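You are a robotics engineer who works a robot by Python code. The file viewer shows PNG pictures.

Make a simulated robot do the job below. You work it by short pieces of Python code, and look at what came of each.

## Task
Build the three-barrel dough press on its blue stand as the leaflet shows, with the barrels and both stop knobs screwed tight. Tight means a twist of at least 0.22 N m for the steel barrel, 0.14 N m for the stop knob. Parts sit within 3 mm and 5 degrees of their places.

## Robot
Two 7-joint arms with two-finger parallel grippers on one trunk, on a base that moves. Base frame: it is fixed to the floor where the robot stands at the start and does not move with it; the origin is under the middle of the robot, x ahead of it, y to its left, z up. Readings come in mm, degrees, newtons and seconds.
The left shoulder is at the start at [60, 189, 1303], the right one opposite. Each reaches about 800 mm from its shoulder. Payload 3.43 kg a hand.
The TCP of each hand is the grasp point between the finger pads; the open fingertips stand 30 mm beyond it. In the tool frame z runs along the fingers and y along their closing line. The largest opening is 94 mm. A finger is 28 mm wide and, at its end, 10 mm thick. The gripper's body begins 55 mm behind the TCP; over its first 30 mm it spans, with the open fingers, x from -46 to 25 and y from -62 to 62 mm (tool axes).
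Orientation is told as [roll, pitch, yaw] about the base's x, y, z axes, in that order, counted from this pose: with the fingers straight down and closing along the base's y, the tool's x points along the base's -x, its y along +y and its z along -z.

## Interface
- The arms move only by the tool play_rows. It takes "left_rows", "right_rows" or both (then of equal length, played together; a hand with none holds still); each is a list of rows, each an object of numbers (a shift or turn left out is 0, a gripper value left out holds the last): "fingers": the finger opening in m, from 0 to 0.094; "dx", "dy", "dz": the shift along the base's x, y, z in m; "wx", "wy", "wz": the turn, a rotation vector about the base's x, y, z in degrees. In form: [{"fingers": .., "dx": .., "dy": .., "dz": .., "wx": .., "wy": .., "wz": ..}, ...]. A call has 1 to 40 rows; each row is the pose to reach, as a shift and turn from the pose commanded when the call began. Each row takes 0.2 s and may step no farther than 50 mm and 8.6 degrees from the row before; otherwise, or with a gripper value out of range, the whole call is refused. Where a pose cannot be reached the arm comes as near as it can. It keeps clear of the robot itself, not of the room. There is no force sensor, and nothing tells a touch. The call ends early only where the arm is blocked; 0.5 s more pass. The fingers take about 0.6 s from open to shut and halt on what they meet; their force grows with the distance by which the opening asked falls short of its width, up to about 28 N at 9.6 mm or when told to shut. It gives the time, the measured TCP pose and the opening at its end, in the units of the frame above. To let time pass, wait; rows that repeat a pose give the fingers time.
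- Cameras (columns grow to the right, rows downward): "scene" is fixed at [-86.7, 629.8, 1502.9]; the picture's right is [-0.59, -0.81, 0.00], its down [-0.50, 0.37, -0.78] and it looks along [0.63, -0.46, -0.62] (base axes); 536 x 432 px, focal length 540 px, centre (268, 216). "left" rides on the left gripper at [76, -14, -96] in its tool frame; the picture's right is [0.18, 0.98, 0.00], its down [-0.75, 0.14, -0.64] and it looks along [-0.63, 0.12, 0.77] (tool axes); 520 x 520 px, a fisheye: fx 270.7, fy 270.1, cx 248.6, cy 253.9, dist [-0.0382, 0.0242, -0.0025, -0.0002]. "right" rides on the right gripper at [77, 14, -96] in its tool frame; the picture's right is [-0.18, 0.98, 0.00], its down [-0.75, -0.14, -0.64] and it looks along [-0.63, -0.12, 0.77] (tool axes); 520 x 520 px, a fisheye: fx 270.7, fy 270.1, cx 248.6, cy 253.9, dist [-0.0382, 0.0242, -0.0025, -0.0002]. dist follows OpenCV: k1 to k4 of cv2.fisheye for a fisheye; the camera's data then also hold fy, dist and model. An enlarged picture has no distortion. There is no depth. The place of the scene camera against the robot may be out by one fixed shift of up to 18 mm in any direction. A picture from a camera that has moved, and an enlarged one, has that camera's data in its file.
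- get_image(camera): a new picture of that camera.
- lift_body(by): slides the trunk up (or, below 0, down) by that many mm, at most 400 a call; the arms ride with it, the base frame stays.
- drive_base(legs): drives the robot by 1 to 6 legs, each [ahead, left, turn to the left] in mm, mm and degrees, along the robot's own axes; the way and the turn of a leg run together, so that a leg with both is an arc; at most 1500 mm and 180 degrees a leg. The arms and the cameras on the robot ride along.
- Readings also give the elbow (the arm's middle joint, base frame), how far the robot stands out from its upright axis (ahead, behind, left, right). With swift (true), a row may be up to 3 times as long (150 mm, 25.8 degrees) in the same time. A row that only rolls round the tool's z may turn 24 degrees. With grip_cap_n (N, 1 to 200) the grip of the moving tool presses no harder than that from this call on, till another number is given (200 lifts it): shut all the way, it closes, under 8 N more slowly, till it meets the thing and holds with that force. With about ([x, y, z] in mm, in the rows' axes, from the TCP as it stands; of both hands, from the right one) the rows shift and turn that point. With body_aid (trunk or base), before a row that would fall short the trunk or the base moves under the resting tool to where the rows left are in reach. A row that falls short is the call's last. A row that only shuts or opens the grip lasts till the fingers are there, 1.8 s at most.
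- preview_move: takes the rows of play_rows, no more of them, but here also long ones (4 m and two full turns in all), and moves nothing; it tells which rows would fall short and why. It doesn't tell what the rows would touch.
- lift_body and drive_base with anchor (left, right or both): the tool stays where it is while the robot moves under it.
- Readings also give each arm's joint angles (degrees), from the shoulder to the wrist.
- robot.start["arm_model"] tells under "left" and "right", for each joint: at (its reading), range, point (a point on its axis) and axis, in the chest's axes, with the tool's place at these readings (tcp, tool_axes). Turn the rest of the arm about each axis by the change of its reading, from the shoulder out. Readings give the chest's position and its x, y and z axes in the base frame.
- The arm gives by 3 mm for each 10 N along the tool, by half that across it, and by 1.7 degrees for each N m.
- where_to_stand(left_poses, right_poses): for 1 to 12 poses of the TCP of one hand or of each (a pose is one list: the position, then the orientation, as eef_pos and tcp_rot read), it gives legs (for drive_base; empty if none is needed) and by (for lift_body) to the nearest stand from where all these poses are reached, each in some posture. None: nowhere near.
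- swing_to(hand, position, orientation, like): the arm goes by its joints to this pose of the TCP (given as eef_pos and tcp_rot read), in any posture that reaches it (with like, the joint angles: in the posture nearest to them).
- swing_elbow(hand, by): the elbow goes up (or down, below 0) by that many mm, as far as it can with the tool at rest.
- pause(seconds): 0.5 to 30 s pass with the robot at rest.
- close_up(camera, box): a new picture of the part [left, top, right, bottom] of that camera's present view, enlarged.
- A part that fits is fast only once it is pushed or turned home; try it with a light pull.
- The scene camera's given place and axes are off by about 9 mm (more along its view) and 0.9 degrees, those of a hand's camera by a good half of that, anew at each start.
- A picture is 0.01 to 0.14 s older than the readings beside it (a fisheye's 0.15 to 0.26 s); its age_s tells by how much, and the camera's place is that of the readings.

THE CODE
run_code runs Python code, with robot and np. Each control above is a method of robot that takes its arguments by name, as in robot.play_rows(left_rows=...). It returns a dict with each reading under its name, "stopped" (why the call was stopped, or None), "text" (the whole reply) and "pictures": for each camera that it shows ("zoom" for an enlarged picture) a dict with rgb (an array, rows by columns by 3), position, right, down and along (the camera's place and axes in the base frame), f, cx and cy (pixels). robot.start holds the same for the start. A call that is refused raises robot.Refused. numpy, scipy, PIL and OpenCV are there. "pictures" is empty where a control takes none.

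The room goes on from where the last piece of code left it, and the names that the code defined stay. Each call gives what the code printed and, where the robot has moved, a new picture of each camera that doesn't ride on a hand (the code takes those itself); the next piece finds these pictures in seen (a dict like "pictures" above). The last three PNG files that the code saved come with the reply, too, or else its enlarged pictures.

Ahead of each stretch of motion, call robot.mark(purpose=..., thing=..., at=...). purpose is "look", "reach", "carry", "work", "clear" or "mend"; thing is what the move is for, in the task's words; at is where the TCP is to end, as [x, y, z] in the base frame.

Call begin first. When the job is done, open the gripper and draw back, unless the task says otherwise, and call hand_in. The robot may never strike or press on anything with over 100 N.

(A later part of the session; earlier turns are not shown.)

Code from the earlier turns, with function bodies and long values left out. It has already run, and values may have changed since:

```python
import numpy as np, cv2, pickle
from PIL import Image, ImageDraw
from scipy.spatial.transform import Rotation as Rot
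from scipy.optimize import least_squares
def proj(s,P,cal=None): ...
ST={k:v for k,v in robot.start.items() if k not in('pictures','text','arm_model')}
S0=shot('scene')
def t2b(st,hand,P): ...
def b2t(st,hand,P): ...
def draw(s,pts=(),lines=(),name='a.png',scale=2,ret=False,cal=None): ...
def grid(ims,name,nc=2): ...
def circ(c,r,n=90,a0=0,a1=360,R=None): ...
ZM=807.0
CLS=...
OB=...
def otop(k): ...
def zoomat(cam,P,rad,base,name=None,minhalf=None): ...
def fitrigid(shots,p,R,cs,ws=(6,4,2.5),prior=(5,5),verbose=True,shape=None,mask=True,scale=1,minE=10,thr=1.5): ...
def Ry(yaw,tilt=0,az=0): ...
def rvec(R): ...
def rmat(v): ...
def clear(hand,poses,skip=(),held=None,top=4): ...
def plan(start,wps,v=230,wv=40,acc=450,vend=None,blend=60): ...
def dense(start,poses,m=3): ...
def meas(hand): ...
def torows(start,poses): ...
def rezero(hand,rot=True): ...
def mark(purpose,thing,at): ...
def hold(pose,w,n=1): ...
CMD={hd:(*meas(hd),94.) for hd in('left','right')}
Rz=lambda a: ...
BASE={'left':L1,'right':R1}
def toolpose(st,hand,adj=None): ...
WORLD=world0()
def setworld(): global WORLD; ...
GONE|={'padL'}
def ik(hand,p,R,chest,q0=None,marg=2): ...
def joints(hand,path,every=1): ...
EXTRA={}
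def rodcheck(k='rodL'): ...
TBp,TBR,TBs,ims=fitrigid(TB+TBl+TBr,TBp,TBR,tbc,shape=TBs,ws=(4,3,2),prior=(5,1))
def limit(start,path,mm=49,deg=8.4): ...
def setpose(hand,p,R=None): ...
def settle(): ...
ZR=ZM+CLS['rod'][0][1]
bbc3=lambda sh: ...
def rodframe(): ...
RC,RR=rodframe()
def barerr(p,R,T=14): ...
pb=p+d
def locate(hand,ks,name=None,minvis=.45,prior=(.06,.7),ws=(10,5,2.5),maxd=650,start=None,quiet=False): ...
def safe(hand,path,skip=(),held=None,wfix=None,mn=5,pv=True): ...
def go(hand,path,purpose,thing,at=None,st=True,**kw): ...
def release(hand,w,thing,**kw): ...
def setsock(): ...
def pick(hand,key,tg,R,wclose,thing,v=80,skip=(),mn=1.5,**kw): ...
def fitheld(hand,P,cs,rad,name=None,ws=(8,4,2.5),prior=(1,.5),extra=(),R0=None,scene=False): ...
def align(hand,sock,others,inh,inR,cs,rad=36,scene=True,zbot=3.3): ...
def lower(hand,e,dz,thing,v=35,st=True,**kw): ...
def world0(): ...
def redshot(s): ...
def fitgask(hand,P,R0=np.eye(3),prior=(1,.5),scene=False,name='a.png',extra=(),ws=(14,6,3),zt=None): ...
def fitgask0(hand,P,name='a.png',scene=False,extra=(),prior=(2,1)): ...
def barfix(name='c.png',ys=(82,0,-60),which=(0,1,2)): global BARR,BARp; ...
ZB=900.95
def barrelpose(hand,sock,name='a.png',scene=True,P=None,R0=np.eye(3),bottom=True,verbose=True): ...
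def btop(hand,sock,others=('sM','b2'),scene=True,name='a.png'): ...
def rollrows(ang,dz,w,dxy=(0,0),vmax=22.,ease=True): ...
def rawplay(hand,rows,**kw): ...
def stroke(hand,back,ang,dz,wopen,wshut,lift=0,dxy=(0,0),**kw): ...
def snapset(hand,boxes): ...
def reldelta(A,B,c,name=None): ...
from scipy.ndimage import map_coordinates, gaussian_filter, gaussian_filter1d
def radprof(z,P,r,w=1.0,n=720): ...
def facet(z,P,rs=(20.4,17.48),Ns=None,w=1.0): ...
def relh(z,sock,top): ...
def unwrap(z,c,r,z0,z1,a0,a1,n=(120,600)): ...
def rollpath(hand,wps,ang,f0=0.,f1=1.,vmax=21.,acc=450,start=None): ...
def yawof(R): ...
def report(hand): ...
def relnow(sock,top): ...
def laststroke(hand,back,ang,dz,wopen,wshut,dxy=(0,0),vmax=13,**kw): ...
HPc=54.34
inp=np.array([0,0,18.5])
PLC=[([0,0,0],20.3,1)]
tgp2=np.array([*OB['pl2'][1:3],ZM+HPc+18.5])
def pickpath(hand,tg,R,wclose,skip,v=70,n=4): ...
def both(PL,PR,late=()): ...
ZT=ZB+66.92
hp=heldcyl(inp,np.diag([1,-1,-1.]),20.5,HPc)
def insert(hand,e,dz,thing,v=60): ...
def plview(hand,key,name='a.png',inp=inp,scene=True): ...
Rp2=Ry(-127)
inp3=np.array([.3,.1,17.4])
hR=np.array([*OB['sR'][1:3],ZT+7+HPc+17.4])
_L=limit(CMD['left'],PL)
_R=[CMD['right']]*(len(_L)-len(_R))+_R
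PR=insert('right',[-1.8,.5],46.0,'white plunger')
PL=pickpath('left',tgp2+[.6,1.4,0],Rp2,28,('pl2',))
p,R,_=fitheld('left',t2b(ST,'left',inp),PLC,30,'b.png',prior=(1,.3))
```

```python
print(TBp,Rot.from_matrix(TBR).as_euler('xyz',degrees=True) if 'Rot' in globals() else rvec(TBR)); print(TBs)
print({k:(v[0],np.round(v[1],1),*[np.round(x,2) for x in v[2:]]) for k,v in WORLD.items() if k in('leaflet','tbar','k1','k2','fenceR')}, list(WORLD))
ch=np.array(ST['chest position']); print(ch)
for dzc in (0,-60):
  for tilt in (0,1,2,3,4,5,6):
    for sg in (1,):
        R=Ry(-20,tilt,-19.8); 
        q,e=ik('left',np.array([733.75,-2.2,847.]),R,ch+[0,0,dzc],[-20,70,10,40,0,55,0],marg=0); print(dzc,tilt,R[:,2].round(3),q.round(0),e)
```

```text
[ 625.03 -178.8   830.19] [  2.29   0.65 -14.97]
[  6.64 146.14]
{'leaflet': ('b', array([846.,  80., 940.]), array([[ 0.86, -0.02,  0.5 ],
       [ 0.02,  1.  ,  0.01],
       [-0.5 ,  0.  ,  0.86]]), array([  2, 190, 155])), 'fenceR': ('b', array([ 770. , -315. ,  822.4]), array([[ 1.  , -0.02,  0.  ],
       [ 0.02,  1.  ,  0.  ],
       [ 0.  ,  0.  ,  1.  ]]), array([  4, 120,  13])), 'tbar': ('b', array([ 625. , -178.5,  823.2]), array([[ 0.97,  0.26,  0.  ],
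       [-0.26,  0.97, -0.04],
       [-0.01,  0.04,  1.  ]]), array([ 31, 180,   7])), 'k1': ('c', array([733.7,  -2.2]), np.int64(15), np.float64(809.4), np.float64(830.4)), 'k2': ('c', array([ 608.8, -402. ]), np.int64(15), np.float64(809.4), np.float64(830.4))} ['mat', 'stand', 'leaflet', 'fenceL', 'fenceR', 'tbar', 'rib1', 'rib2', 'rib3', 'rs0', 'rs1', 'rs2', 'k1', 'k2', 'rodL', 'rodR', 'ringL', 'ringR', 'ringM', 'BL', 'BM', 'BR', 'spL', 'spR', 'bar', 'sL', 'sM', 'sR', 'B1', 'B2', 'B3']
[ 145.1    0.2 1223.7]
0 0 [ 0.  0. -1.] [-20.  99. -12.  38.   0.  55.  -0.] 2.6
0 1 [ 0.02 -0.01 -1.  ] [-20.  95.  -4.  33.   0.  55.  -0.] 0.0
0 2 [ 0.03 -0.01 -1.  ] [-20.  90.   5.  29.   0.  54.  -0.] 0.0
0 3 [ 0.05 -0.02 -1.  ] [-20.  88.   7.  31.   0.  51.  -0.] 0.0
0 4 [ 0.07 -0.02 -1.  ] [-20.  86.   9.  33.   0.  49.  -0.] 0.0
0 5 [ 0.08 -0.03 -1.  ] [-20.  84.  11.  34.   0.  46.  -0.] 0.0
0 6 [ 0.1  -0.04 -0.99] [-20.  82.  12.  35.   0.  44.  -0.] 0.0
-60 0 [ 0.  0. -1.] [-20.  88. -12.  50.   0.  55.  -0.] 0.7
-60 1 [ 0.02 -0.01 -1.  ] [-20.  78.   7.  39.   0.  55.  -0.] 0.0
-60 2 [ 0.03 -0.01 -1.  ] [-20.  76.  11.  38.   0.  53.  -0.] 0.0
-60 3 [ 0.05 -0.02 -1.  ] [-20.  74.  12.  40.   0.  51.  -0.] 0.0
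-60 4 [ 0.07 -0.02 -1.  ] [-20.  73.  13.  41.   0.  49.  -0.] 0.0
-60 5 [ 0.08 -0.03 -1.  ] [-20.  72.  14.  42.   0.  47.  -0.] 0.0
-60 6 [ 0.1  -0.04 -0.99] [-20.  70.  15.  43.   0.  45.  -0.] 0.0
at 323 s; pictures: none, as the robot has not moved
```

```python
rezero('left',rot=True); rezero('right',rot=True)
EXTRA['B3']=('c',list(OB['sR'][1:3]),21,901,984.5); setworld()
Rtb=TBR@Ry(-90); tgtb=TBp+TBR@[0,0,14.]
c=CMD['right'][0]; o=(c,CMD['right'][1],54.)
PR=plan(o,[dict(p=np.r_[c[:2],1038],b=14,w=56),dict(p=[570,-55,1030],R=Ry(-120),b=55,w=66),dict(p=tgtb+[0,0,75],R=Rtb,b=35,w=76),dict(p=tgtb+[0,0,32])])
safe('right',[o]+PR,mn=3,wfix=54); joints('right',PR+[(tgtb,Rtb,76)],3)
print(clear('right',[(tgtb,Rtb,76)],(),None,5))
inp2=np.array([.4,-.1,18.6]); c=CMD['left'][0]; hL=np.array([*OB['sL'][1:3],ZT+7+HPc+18.6])
PL=plan(CMD['left'],[dict(p=np.r_[c[:2]+[-4,-3],935],R=Rp2,b=35),dict(p=[560,165,1066],R=Ry(-135),b=60),dict(p=hL+[0,0,20],b=16),dict(p=hL+[-1,1,0],v=80)])
D=dense(CMD['left'],PL); print(clear('left',D,('mat',),hp,6)); joints('left',PL,4)
_L=limit(CMD['left'],PL); _R=limit(o,PR); print(len(_L),len(_R),[round(np.linalg.norm((a[0]-b[0])[:2])) for a,b in zip(_L,_R+[_R[-1]]*9)])
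```

```text
12 rows [(5.9, ('B3', 'fing'), 1), (7.0, ('BR', 'fing'), 1), (17.3, ('tbar', 'fing'), 12), (25.3, ('rodR', 'body'), 0)]
(0, [-31, 13, 38, 107, 0, 23, 158], 0.0)
(3, [-22, 19, 32, 97, 0, 32, 144], 0.0)
(6, [-8, 33, 33, 86, 3, 28, 116], 0.0)
(9, [0, 48, 33, 75, 6, 24, 100], 0.0)
(11, [0, 55, 33, 70, 6, 22, 99], 0.0)
[(3.7, ('mat', 'fing'), 0), (7.0, ('tbar', 'fing'), 0), (29.2, ('rs0', 'fing'), 0), (69.0, ('tbar', 'body'), 0), (80.8, ('bar', 'body'), 0)]
[(6.6, ('BL', 'held'), 41), (7.0, ('B1', 'held'), 41), (28.1, ('rodL', 'fing'), 41), (36.2, ('rodL', 'held'), 34), (41.1, ('B2', 'held'), 38), (42.6, ('BM', 'held'), 41)]
(0, [29, 77, 10, 41, 0, 52, -157], 0.0)
(4, [21, 43, 23, 75, 0, 39, -151], 0.0)
(8, [1, 18, 28, 99, 0, 34, -135], 0.0)
(12, [-10, 1, 34, 120, 0, 25, -125], 0.0)
(13, [-10, 2, 35, 119, 0, 23, -125], 0.0)
14 11 [528, 524, 496, 456, 429, 414, 403, 395, 378, 355, 350, 354, 356, 357]
at 323 s; pictures: scene
```

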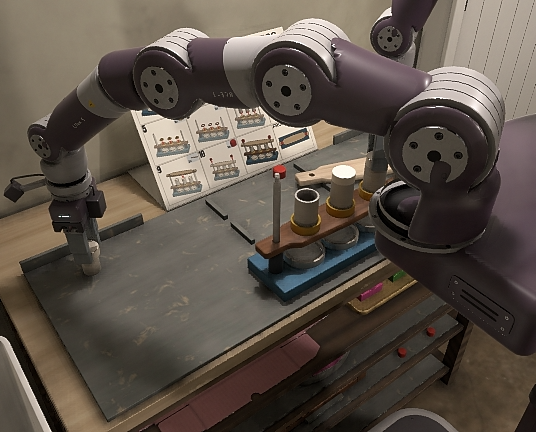

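```python
release('right',54,'white plunger')
mark('carry','white plunger',hL-[0,0,46]); both(PL,PR)
barfix(None,which=(0,1))
for k,s in(('BL','sL'),('BM','sM'),('BR','sR')): OB[k]=['bar',OB[s][1],OB[s][2],ZB+66.92-ZM-CLS['bar'][0][1]]
e=plview('left',['BL','sL','sM','sR','rodL'],inp=inp2)
Image.fromarray(robot.get_image(camera='right')['pictures']['right']['rgb']).resize((900,900)).save('b.png')
```

```text
14 rows, hands apart 350
left t 328.2 w 39.7 err [-1.05 -1.7  -0.82] [ 0.06 -0.2   0.15] j [-10.7, -0.3, 38.6, 117.6, -0.2, 23.8, -124.0]
right t 328.2 w 76.3 err [ 0.17  1.11 -0.39] [ 0.23 -0.26 -0.25] j [-0.1, 48.5, 33.5, 74.9, 6.5, 22.9, 99.4]
bar [470.74  58.2  900.95] moved [0. 0. 0.] rot [-0.04  0.01 -0.26]
left adj [-0.05 -0.01  0.03  0.34  0.17  0.57] vs aim [-0.71 -1.53 -0.26] [ 0.02 -0.22  0.18] [('BL', 37, 0.66), ('BL', 41, 0.53), ('sL', 47, 0.27), ('sM', 27, 0.17), ('sR', 17, 0.45), ('rodL', 72, 0.14)]
BL [-1.42 -0.18 61.08]
at 328 s; pictures: scene, a.png, b.png
```

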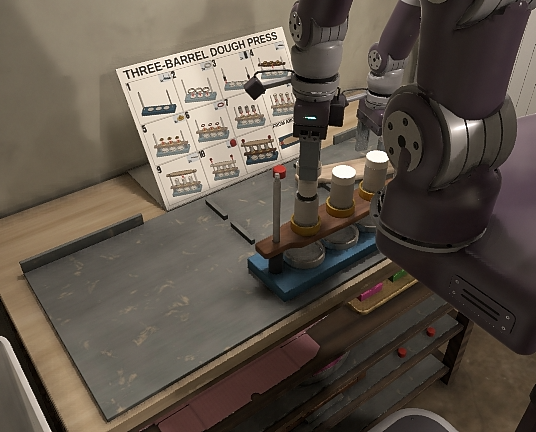

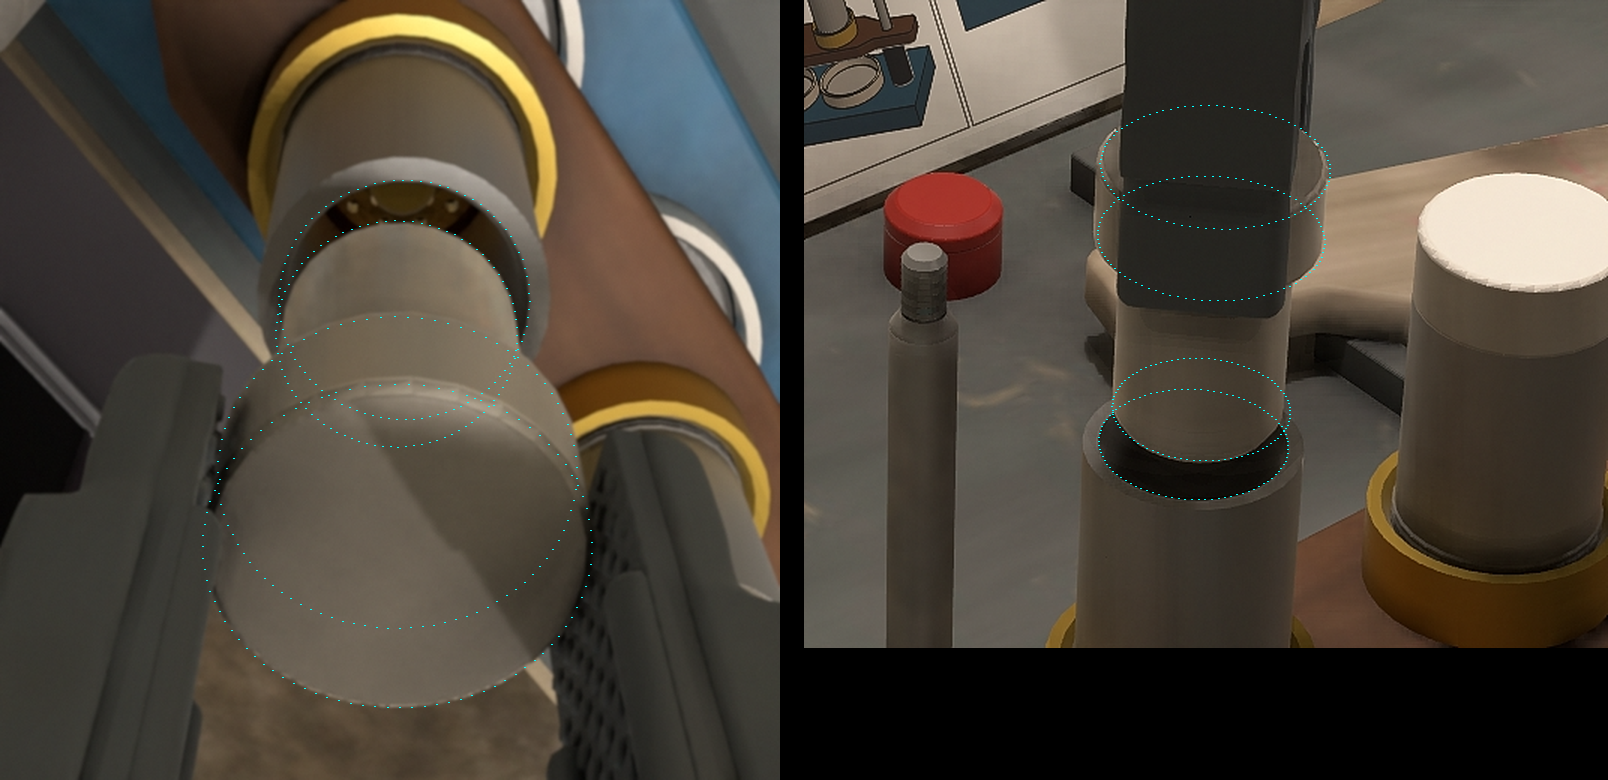

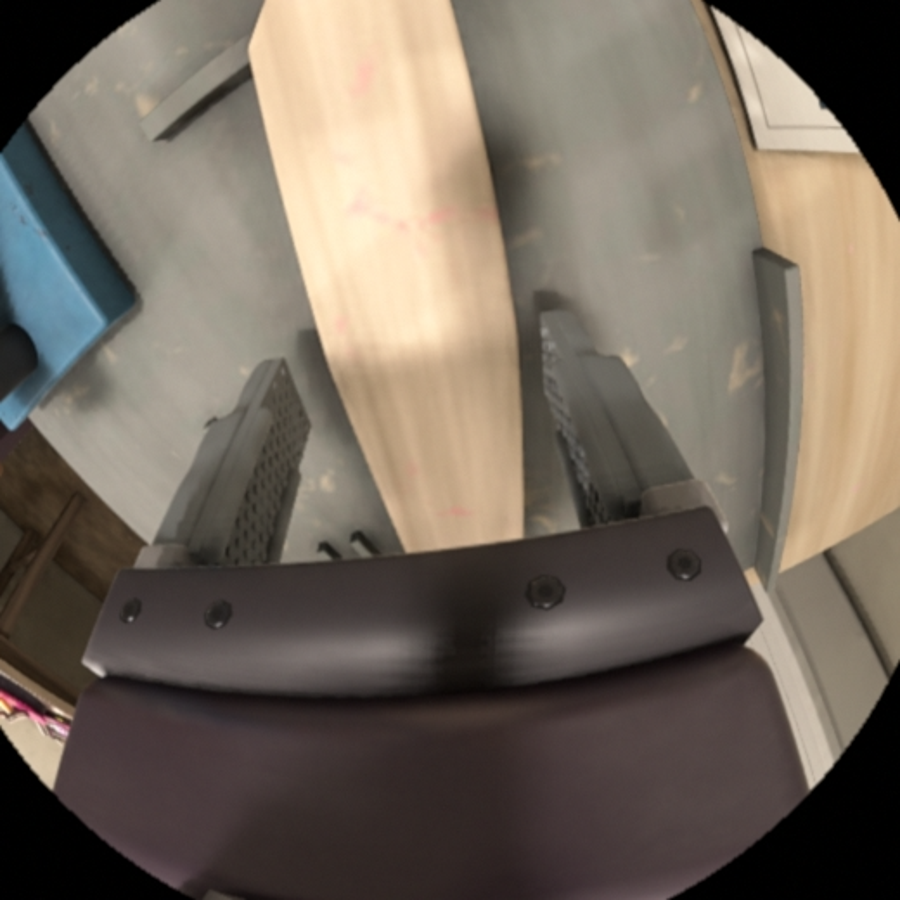

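```python
def barlines(p,R,y0=-95,y1=95,zs=(0,-14),hw=31.5):
    return [p+np.c_[np.full(60,s*hw),np.linspace(y0,y1,60),np.full(60,z)]@R.T for s in(-1,1) for z in zs]
def edgeoff(z,p,R,x,zz,y0,y1,w=3.,n=40):
    """lateral offset (bar x, mm) of the strongest edge near the line x, zz of the bar's frame"""
    g=gaussian_filter(z['rgb'].astype(float),(1,1,0)); ys=np.linspace(y0,y1,n); xs=np.linspace(-w,w,61)
    X=p+np.stack([x+xs[None]+0*ys[:,None],ys[:,None]+0*xs[None],np.full((n,61),zz)],-1)@R.T
    uv=proj(z,X.reshape(-1,3)); I=np.stack([map_coordinates(g[...,c],[uv[:,1],uv[:,0]],order=1,cval=np.nan) for c in range(3)],-1).reshape(n,61,3)
    G=np.nan_to_num(np.linalg.norm(gaussian_filter1d(I,1.5,axis=1,order=1),axis=2)); W=np.clip(G-.7*G.max(1,keepdims=True),0,None); ok=W.sum(1)>0
    d=(W*xs).sum(1)[ok]/W.sum(1)[ok]; ys=ys[ok]
    s=least_squares(lambda a:a[0]+a[1]*ys-d,[0,0],loss='cauchy',f_scale=.15); return round(s.x[0],2),round(-np.degrees(s.x[1]),2),round(float(np.median(abs(s.fun))),2)
z=zoomat('right',TBp+TBR@[0,25,0],75,BASE['right'])
print([edgeoff(z,TBp,TBR,s*31,-1.5,-40,90) for s in(-1,1)], meas('right')[0]-CMD['right'][0])
z2=zoomat('scene',TBp+TBR@[0,100,0],90,S0)
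grid([draw(z,lines=barlines(TBp,TBR,zs=(-1.5,),hw=31),ret=True,scale=1.6),draw(z2,lines=barlines(TBp,TBR)+[circ(TBp+TBR@[0,146.14,0],6.64,R=TBR)],ret=True,scale=1.6)],'a.png',2)
```

```text
[(np.float64(-1.18), np.float64(-2.13), 0.03), (np.float64(2.42), np.float64(1.8), 0.07)] [ 0.17  1.11 -0.39]
at 328 s; pictures: a.png
```

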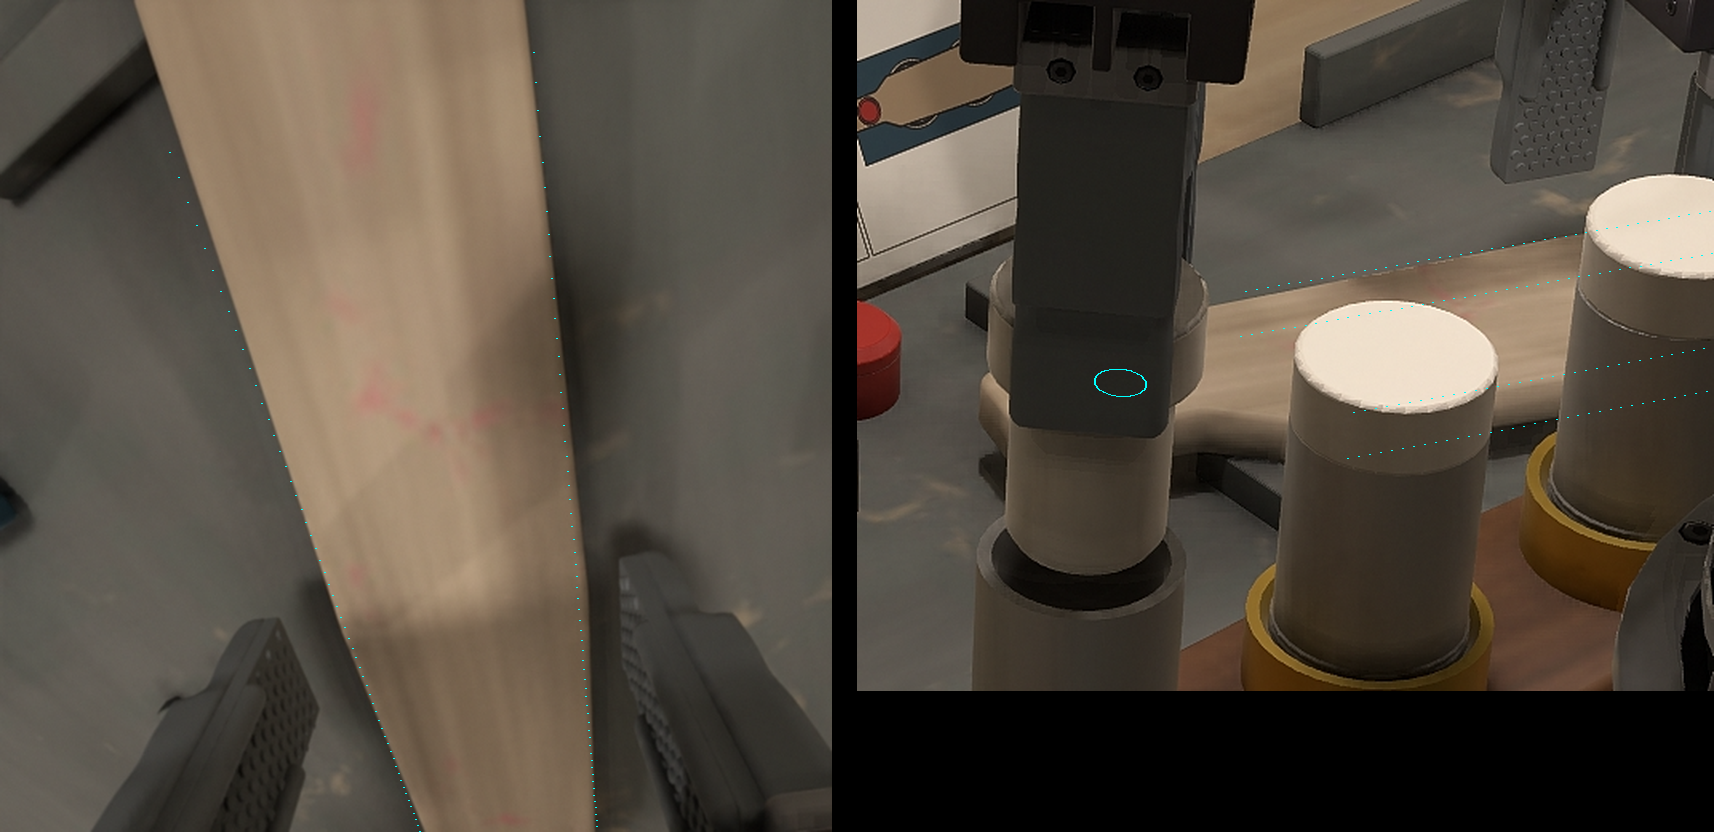

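```python
def barinhand(hand,p,R,name=None,zz=-1.5):
    """bar pose from its four tapered edges in the hand's camera: shift x, shift y, yaw in the bar's frame"""
    zA=zoomat(hand,p+R@[0,45,0],62,BASE[hand]); zB=zoomat(hand,p+R@[0,-40,0],52,BASE[hand]); out={}
    for s in(-1,1):
        for t,z,y0,y1 in((1,zA,22,88),(-1,zB,-20,-62)):
            Rk=R@Rz(2.0*s*t); out[s,t]=edgeoff(z,p+R@[s*32.8,0,0],Rk,0,zz,y0,y1)
    print(out)
    if name: grid([draw(z,lines=[p+np.c_[s*(32.8-abs(np.linspace(-95,95,90))*.035),np.linspace(-95,95,90),np.full(90,zz)]@R.T for s in(-1,1)],ret=True,scale=1.5) for z in(zA,zB)],name,2)
    return out
o=barinhand('right',TBp,TBR,None)
PL=insert('left',[-1.15,0.05],45.8,'white plunger')
PR=pickpath('right',tgtb+TBR@[.6,0,0],Rtb,50,('tbar',),v=60)
mark('carry','white plunger',PL[-1][0]); both(PL,PR)
setpose('right',tgtb+TBR@[.6,0,0]); GONE.add('tbar'); setworld()
e=plview('left',['sL','sM','sR','rodL'],inp=inp2)
o=barinhand('right',TBp,TBR,'b.png')
```

```text
{(-1, 1): (np.float64(0.58), np.float64(-0.17), 0.01), (-1, -1): (np.float64(0.58), np.float64(-0.03), 0.01), (1, 1): (np.float64(0.71), np.float64(-0.1), 0.04), (1, -1): (np.float64(0.72), np.float64(-0.18), 0.01)}
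4 rows [(3.7, ('mat', 'fing'), 4), (29.8, ('rs0', 'fing'), 3), (81.4, ('bar', 'body'), 4), (87.9, ('rs0', 'body'), 4)]
8 rows, hands apart 356
left t 330.4 w 39.7 err [-0.02 -1.62 -0.46] [0.06 0.1  0.2 ] j [-10.6, 6.8, 43.2, 114.0, -0.2, 16.0, -124.0]
right t 330.4 w 59.6 err [ 0.05 -0.64  0.07] [-0.06  0.4  -0.21] j [0.0, 54.6, 33.0, 70.6, 6.0, 22.2, 99.7]
left adj [-0.03 -0.03 -0.01  0.03 -0.02 -0.38] vs aim [ 0.01 -1.64 -0.84] [0.04 0.07 0.19] [('sL', 46, 0.28), ('sR', 17, 0.37), ('rodL', 72, 0.17)]
BL [ 0.37 -0.33 14.7 ]
{(-1, 1): (np.float64(0.43), np.float64(-0.17), 0.01), (-1, -1): (np.float64(0.42), np.float64(-0.04), 0.01), (1, 1): (np.float64(0.68), np.float64(-0.03), 0.07), (1, -1): (np.float64(0.06), np.float64(0.27), 0.06)}
at 330 s; pictures: scene, a.png, b.png
```

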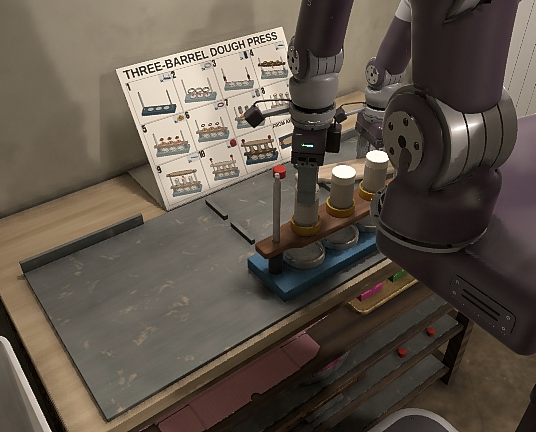

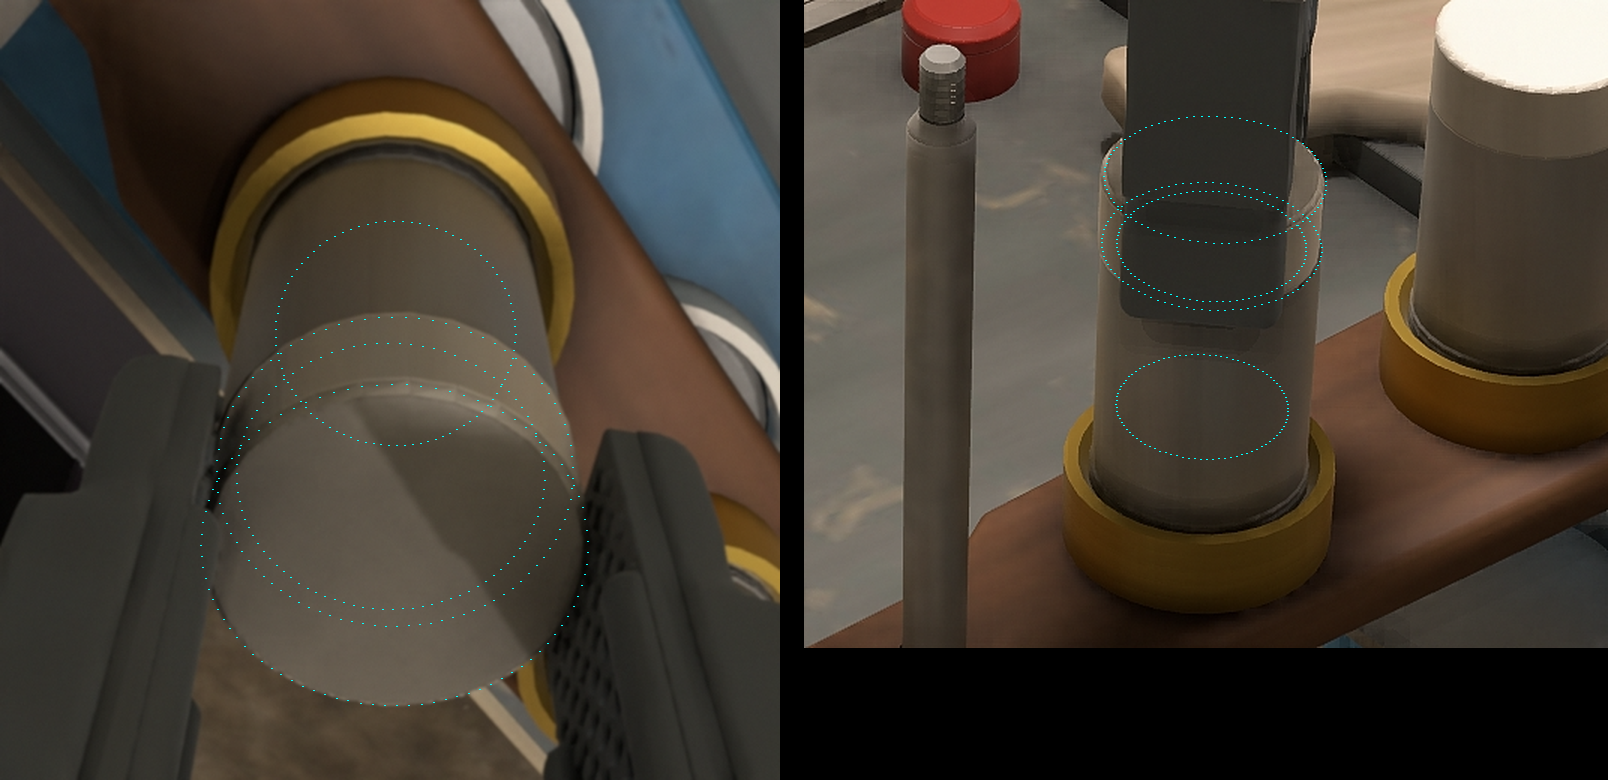

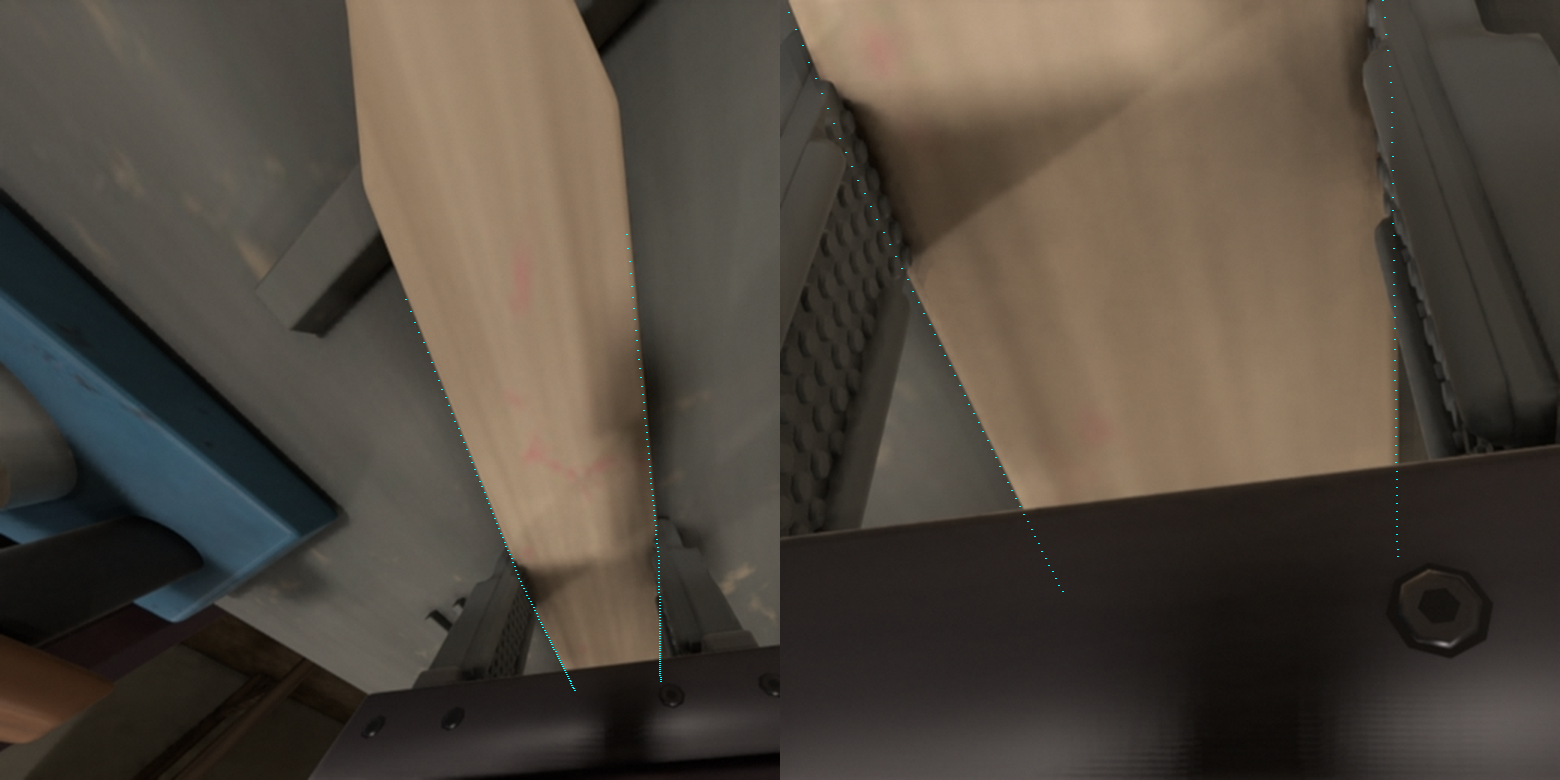

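```python
rezero('left',rot=True); rezero('right',rot=True)
EXTRA['B1']=('c',list(OB['sL'][1:3]),21,901,984.5); setworld()
Rt,pt=toolpose(ST,'right'); TB0=TBp+TBR@[.5,0,0]; TBR0=TBR@Rz(-.1)
tbin=Rt.T@(TB0-pt); tbR=Rt.T@TBR0; print(tbin,rvec(tbR@Ry(-90)))
g=np.array([[x*(33-abs(y)*.035 if abs(y)<115 else 18),y,z] for x in(-1,0,1) for y in np.linspace(-180,180,37) for z in(0,-14)]); hb=g@tbR.T+tbin
RC2=(np.array([*OB['rodL'][1:3],ZR])+np.array([*OB['rodR'][1:3],ZR]))/2+[-.07,0,0]; print(RC2,RC,rvec(RR))
Rh=RR@tbR.T; ph=RC2+[0,0,14+10]-Rh@tbin; c=CMD['right'][0]
PR=plan(CMD['right'],[dict(p=c+[0,0,70],b=35,w=44),dict(p=[585,-95,1075],R=Rz(-7)@Rh,b=70),dict(p=ph+[0,0,26],R=Rh,b=20),dict(p=ph+[-.8,-1,0],v=70)],v=200)
print(clear('right',dense(CMD['right'],PR),('mat','rib1','rib2','rib3'),hb,6)); joints('right',PR,3)
c=CMD['left'][0]; o=(c,CMD['left'][1],54.); WL=np.array([645,255,1010.])
PL=plan(o,[dict(p=np.r_[c[:2],1038],b=14,w=54),dict(p=[560,165,1040],R=Ry(-105),b=45,w=50),dict(p=WL,R=Ry(-65),w=44)])
safe('left',[o]+PL,mn=3,wfix=54); joints('left',PL,3)
_L=limit(o,PL); _R=limit(CMD['right'],PR); n=max(len(_L),len(_R)); _L+=[_L[-1]]*(n-len(_L)); _R=[CMD['right']]*(n-len(_R))+_R
print(n,[round(np.linalg.norm((a[0]-b[0])[:2])) for a,b in zip(_L,_R)])
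print([round(np.linalg.norm(((hb@b[1].T+b[0])-a[0])[:,:2],axis=1).min()) for a,b in zip(_L,_R)])
print(robot.preview_move(left_rows=torows(CMD['left'],_L),right_rows=torows(CMD['right'],_R))['text'])
```

```text
[ 0.04 -0.01 14.  ] [-0.36  0.16 -0.12]
[ 470.56   58.62 1036.12] [470.5   58.67   0.  ] [0.   0.   1.22]
[(0.8, ('other', 'held'), 42), (1.3, ('other', 'cam'), 33), (2.5, ('other', 'body'), 37), (9.7, ('rodL', 'held'), 44), (9.7, ('rodR', 'held'), 44), (14.7, ('rs2', 'held'), 0)]
(0, [0, 54, 33, 71, 6, 23, 100], 0.0)
(3, [-3, 36, 33, 82, 4, 29, 103], 0.0)
(6, [-13, 21, 30, 92, 1, 38, 109], 0.0)
(9, [-28, 12, 29, 98, 0, 41, 120], 0.0)
(12, [-42, 11, 29, 98, 0, 42, 131], 0.0)
(14, [-43, 13, 31, 98, 0, 39, 131], 0.0)
13 rows [(5.5, ('B1', 'fing'), 2), (6.6, ('BL', 'fing'), 0), (14.6, ('rodL', 'fing'), 4), (25.4, ('rodL', 'body'), 1)]
(0, [-10, 6, 42, 114, 0, 18, -124], 0.0)
(3, [-7, 9, 36, 108, 0, 27, -113], 0.0)
(6, [0, 21, 31, 95, 0, 33, -95], 0.0)
(9, [7, 32, 27, 83, 0, 38, -78], 0.0)
(11, [9, 36, 26, 79, 0, 40, -73], 0.0)
15 [355, 355, 346, 327, 307, 295, 288, 283, 279, 277, 273, 266, 263, 263, 264]
[232, 231, 211, 178, 145, 120, 108, 103, 99, 112, 132, 152, 160, 162, 162]
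every row is in reach
at 330 s; pictures: scene
```

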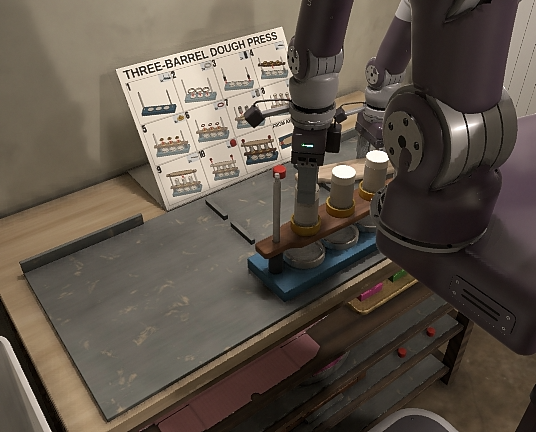

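```python
release('left',54,'white plunger')
PR2=hold(CMD['right'],44,3)+PR
mark('carry','top bar',RC2+[0,0,-24]); both(PL,PR2)
rodcheck()
_=locate('right',['rodL','sL','sM','sR'],'c.png',minvis=.25)
Rt,pt=toolpose(ST,'right'); pb=pt+Rt@tbin; Rb=Rt@tbR; barerr(pb,Rb)
o=barinhand('right',pb,Rb,None)
hl=pb+Rb@[0,146.14,0]; z=zoomat('scene',hl-[0,0,15],35,S0); z2=zoomat('left',hl-[0,0,15],40,BASE['left'])
grid([draw(q,lines=[circ(hl,6.64,R=Rb),circ(otop('rodL'),3)],ret=True,scale=1.6) for q in (z,z2)],'a.png',2)
```

```text
18 rows, hands apart 263
left t 336.3 w 44.7 err [-1.78 -1.19  1.52] [ 0.26 -0.02 -0.09] j [8.2, 33.7, 27.2, 79.3, -0.4, 39.6, -73.1]
right t 336.3 w 59.6 err [ 0.13 -0.36 -0.82] [-0.05  0.11  0.29] j [-42.7, 13.0, 29.7, 99.5, 0.2, 38.1, 131.3]
Traceback (most recent call last):
  File "code145", line 4, in <module>
    rodcheck()
    ~~~~~~~~^^
  File "code50", line 9, in rodcheck
    z=zoomat('scene',otop(k),10,S0,minhalf=25); xy,_,_,_=fitrev([z],OB[k][1:3],[C(2.94,ZR,'',pol=1)],ws=(5,3,2),verbose=False); print(k,'tip moved',xy-OB[k][1:3])
                                                         ~~~~~~^^^^^^^^^^^^^^^^^^^^^^^^^^^^^^^^^^^^^^^^^^^^^^^^^^^^^^^^^^^^^^^
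ValueError: need at least one array to concatenate
at 336 s; pictures: scene, 1410_zoom.png
```

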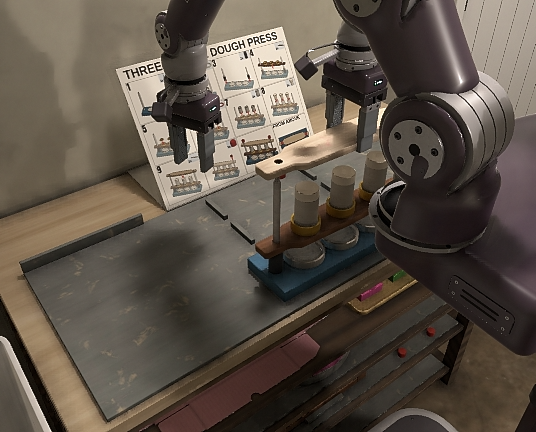

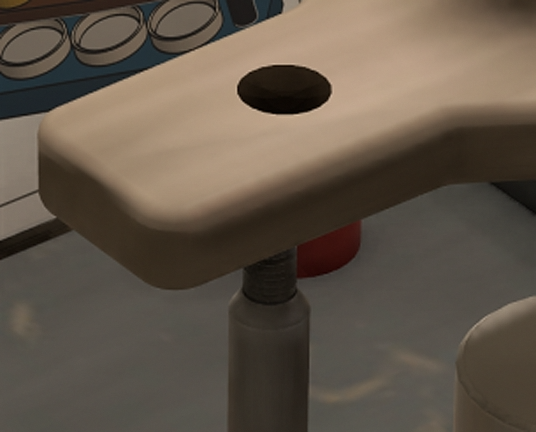

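```python
_=locate('right',['sL','sM','sR','ringL','ringM'],'c.png',minvis=.25)
Rt,pt=toolpose(ST,'right'); pb=pt+Rt@tbin; Rb=Rt@tbR; barerr(pb,Rb)
o=barinhand('right',pb,Rb,'b.png')
hl=pb+Rb@[0,146.14,0]; z=zoomat('scene',hl-[0,0,15],30,S0,minhalf=30); z2=zoomat('left',hl-[0,0,15],40,BASE['left'])
grid([draw(q,lines=[circ(hl,6.64,R=Rb),circ(otop('rodL'),3),circ(otop('rodL')-[0,0,17.5],6)],ret=True,scale=1.6) for q in (z,z2)],'a.png',2)
ph_,_,_,_=fitrigid([z],hl,Rb,lambda sh:[([0,0,0],6.64,-1)],prior=(2,.05),ws=(10,5,2.5),verbose=True); print(ph_-hl)
```

```text
nothing seen
rodL [-1.5  -1.44  9.06]
rodR [-0.08 -1.33  9.3 ]
rot err [-0.05  0.11  0.29]
{(-1, 1): (np.float64(-0.31), np.float64(-0.2), 0.04), (-1, -1): (np.float64(-0.11), np.float64(-0.0), 0.01), (1, 1): (np.float64(-0.12), np.float64(-0.18), 0.02), (1, -1): (np.float64(-0.3), np.float64(0.25), 0.1)}
p [ 465.4   204.02 1059.29] eul [-0.05  0.11  1.51] shape [] sd [1.28 0.97 1.   0.05 0.05 0.05]
[('s', 0, 72, 0.22)]
[-0.61  0.69  0.12]
at 336 s; pictures: b.png, a.png
```

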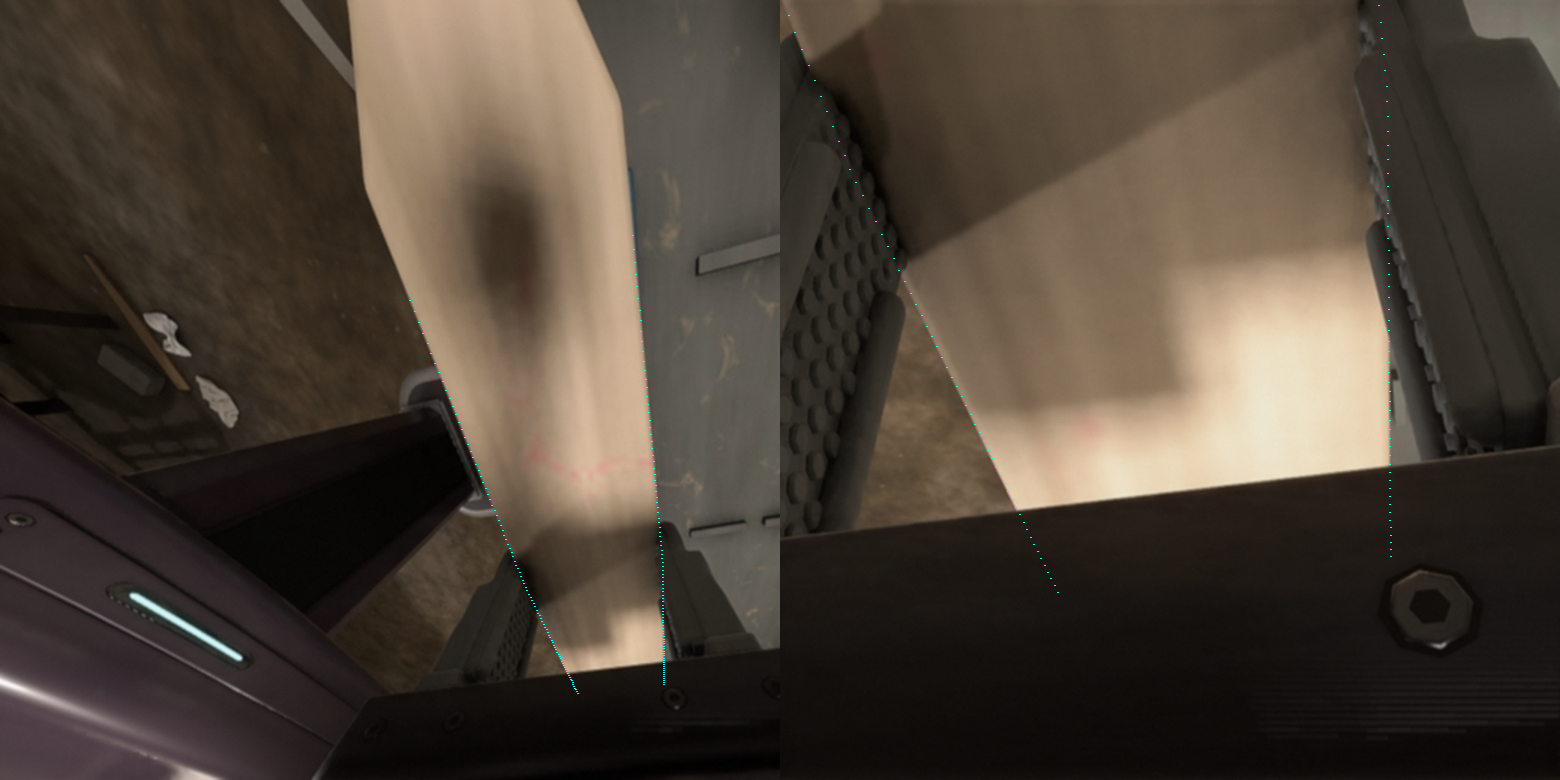

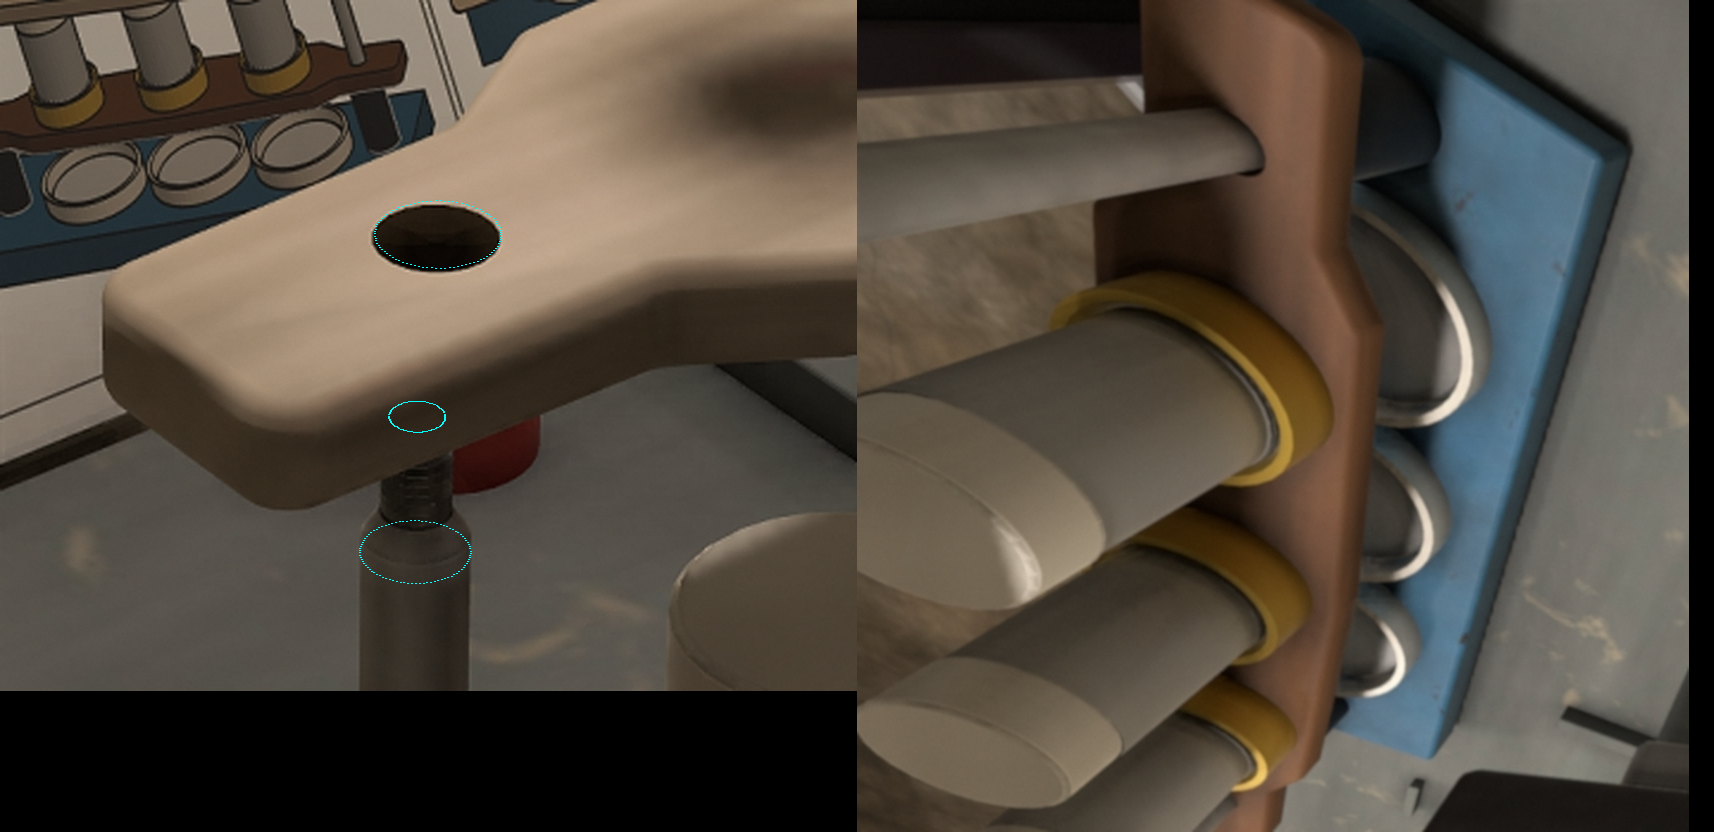

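```python
c=CMD['right'][0]; d=np.array([1.1,1.1,0]); Rn=rmat([0.03,-.1,-.2])@CMD['right'][1]
path=plan(CMD['right'],[dict(p=c+d+[0,0,-4],R=Rn,b=2,v=20),dict(p=c+d+[0,0,-34],v=28)],acc=150)
go('right',path,'carry','top bar',RC2+[0,0,-24])
Rt,pt=toolpose(ST,'right'); pb=pt+Rt@tbin; Rb=Rt@tbR; barerr(pb,Rb)
o=barinhand('right',pb,Rb,None)
hl=pb+Rb@[0,146.14,0]; z=zoomat('scene',hl-[0,0,5],30,S0,minhalf=30); z2=zoomat('left',np.array([470,60,990.]),130,BASE['left'])
grid([draw(q,lines=[circ(hl,6.64,R=Rb),circ(otop('rodL'),3)],ret=True,scale=1.6) for q in (z,z2)],'a.png',2)
```

```text
right t 338.7 w 59.6 err [-0.73 -0.42 -0.16] [-0.12 -0.34  0.3 ] j [-42.8, 16.4, 32.3, 98.8, -0.4, 32.5, 132.0]
rodL [ -0.52  -0.41 -24.41]
rodR [ -0.04  -0.33 -23.9 ]
rot err [-0.09 -0.44  0.1 ]
{(-1, 1): (np.float64(-0.09), np.float64(-0.03), 0.06), (-1, -1): (np.float64(-0.14), np.float64(0.05), 0.01), (1, 1): (np.float64(-0.12), np.float64(-0.21), 0.02), (1, -1): (np.float64(-0.28), np.float64(0.19), 0.12)}
at 339 s; pictures: scene, a.png
```

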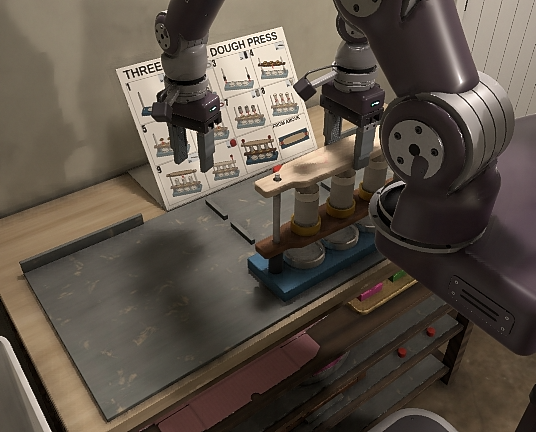

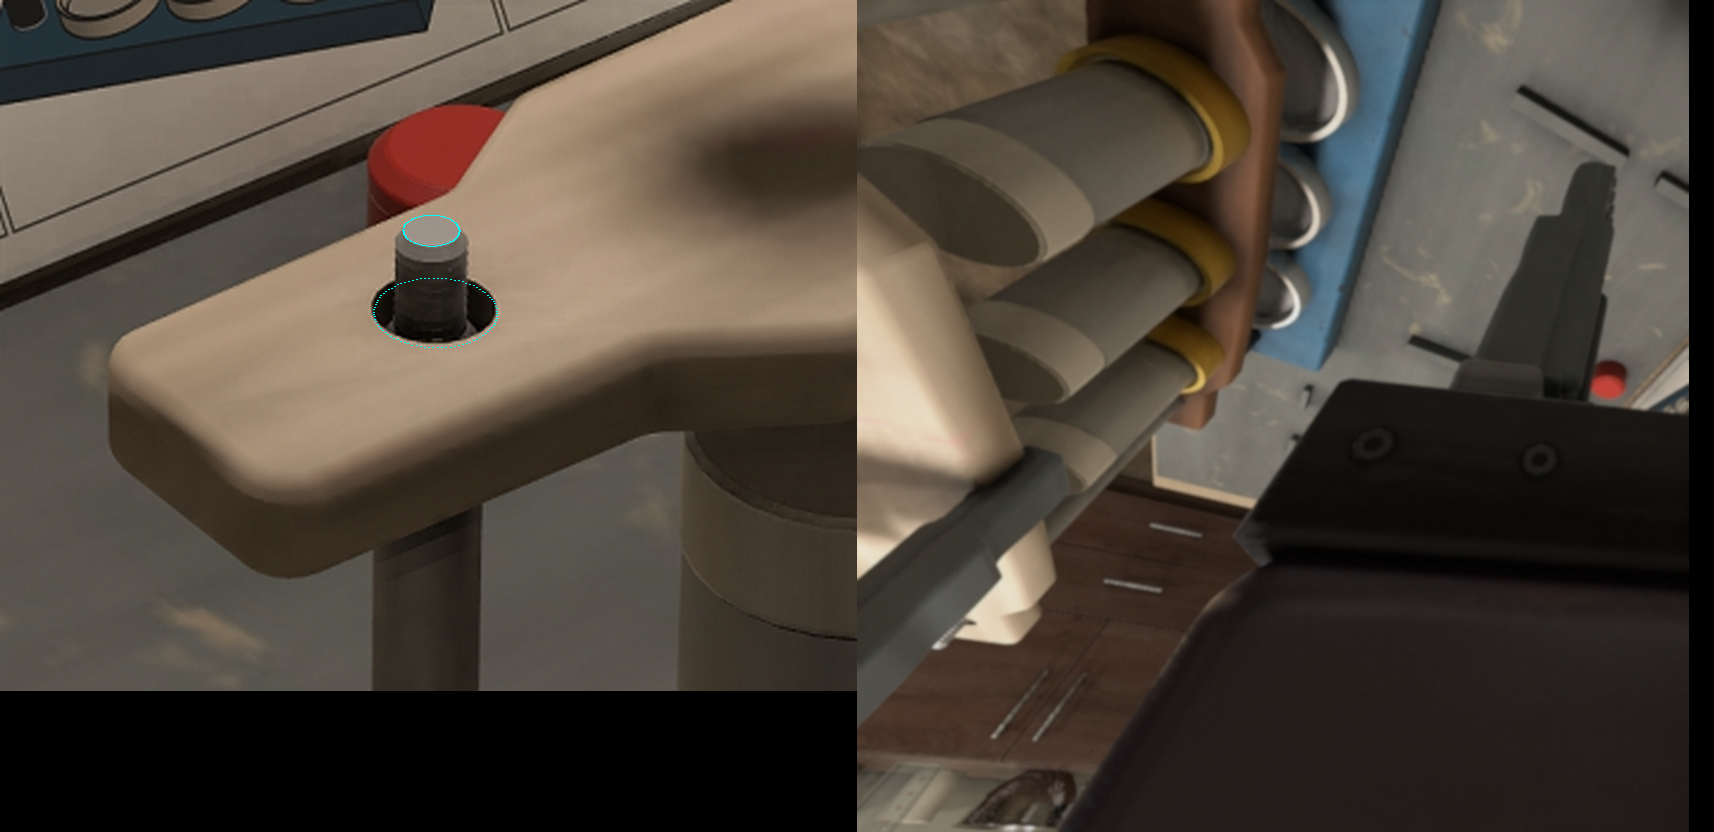

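```python
c=CMD['right'][0]; Rn=rmat([0.05,.2,0])@CMD['right'][1]
path=plan(CMD['right'],[dict(p=c+[.2,.2,-20],R=Rn,b=2,v=45),dict(p=c+[.2,.2,-28],v=22)],acc=150)
go('right',path,'carry','top bar')
Rt,pt=toolpose(ST,'right'); pb=pt+Rt@tbin; Rb=Rt@tbR; barerr(pb,Rb); rodcheck()
hl=pb+Rb@[0,146.14,0]; z=zoomat('scene',hl+[0,-40,-10],45,S0); z2=zoomat('left',np.array([470,60,985.]),110,BASE['left'])
grid([draw(q,lines=[circ(hl,6.64,R=Rb)],ret=True,scale=1.6) for q in (z,z2)],'a.png',2)
```

```text
right t 340.7 w 59.6 err [-0.72 -0.74  0.44] [-0.01 -0.07  0.3 ] j [-42.7, 19.8, 34.1, 97.5, 0.4, 28.8, 131.2]
rodL [ -0.55  -0.45 -51.39]
rodR [ -0.07  -0.37 -51.73]
rot err [0.07 0.03 0.1 ]
rodL tip moved [-0.14  0.02]
at 341 s; pictures: scene, a.png
```

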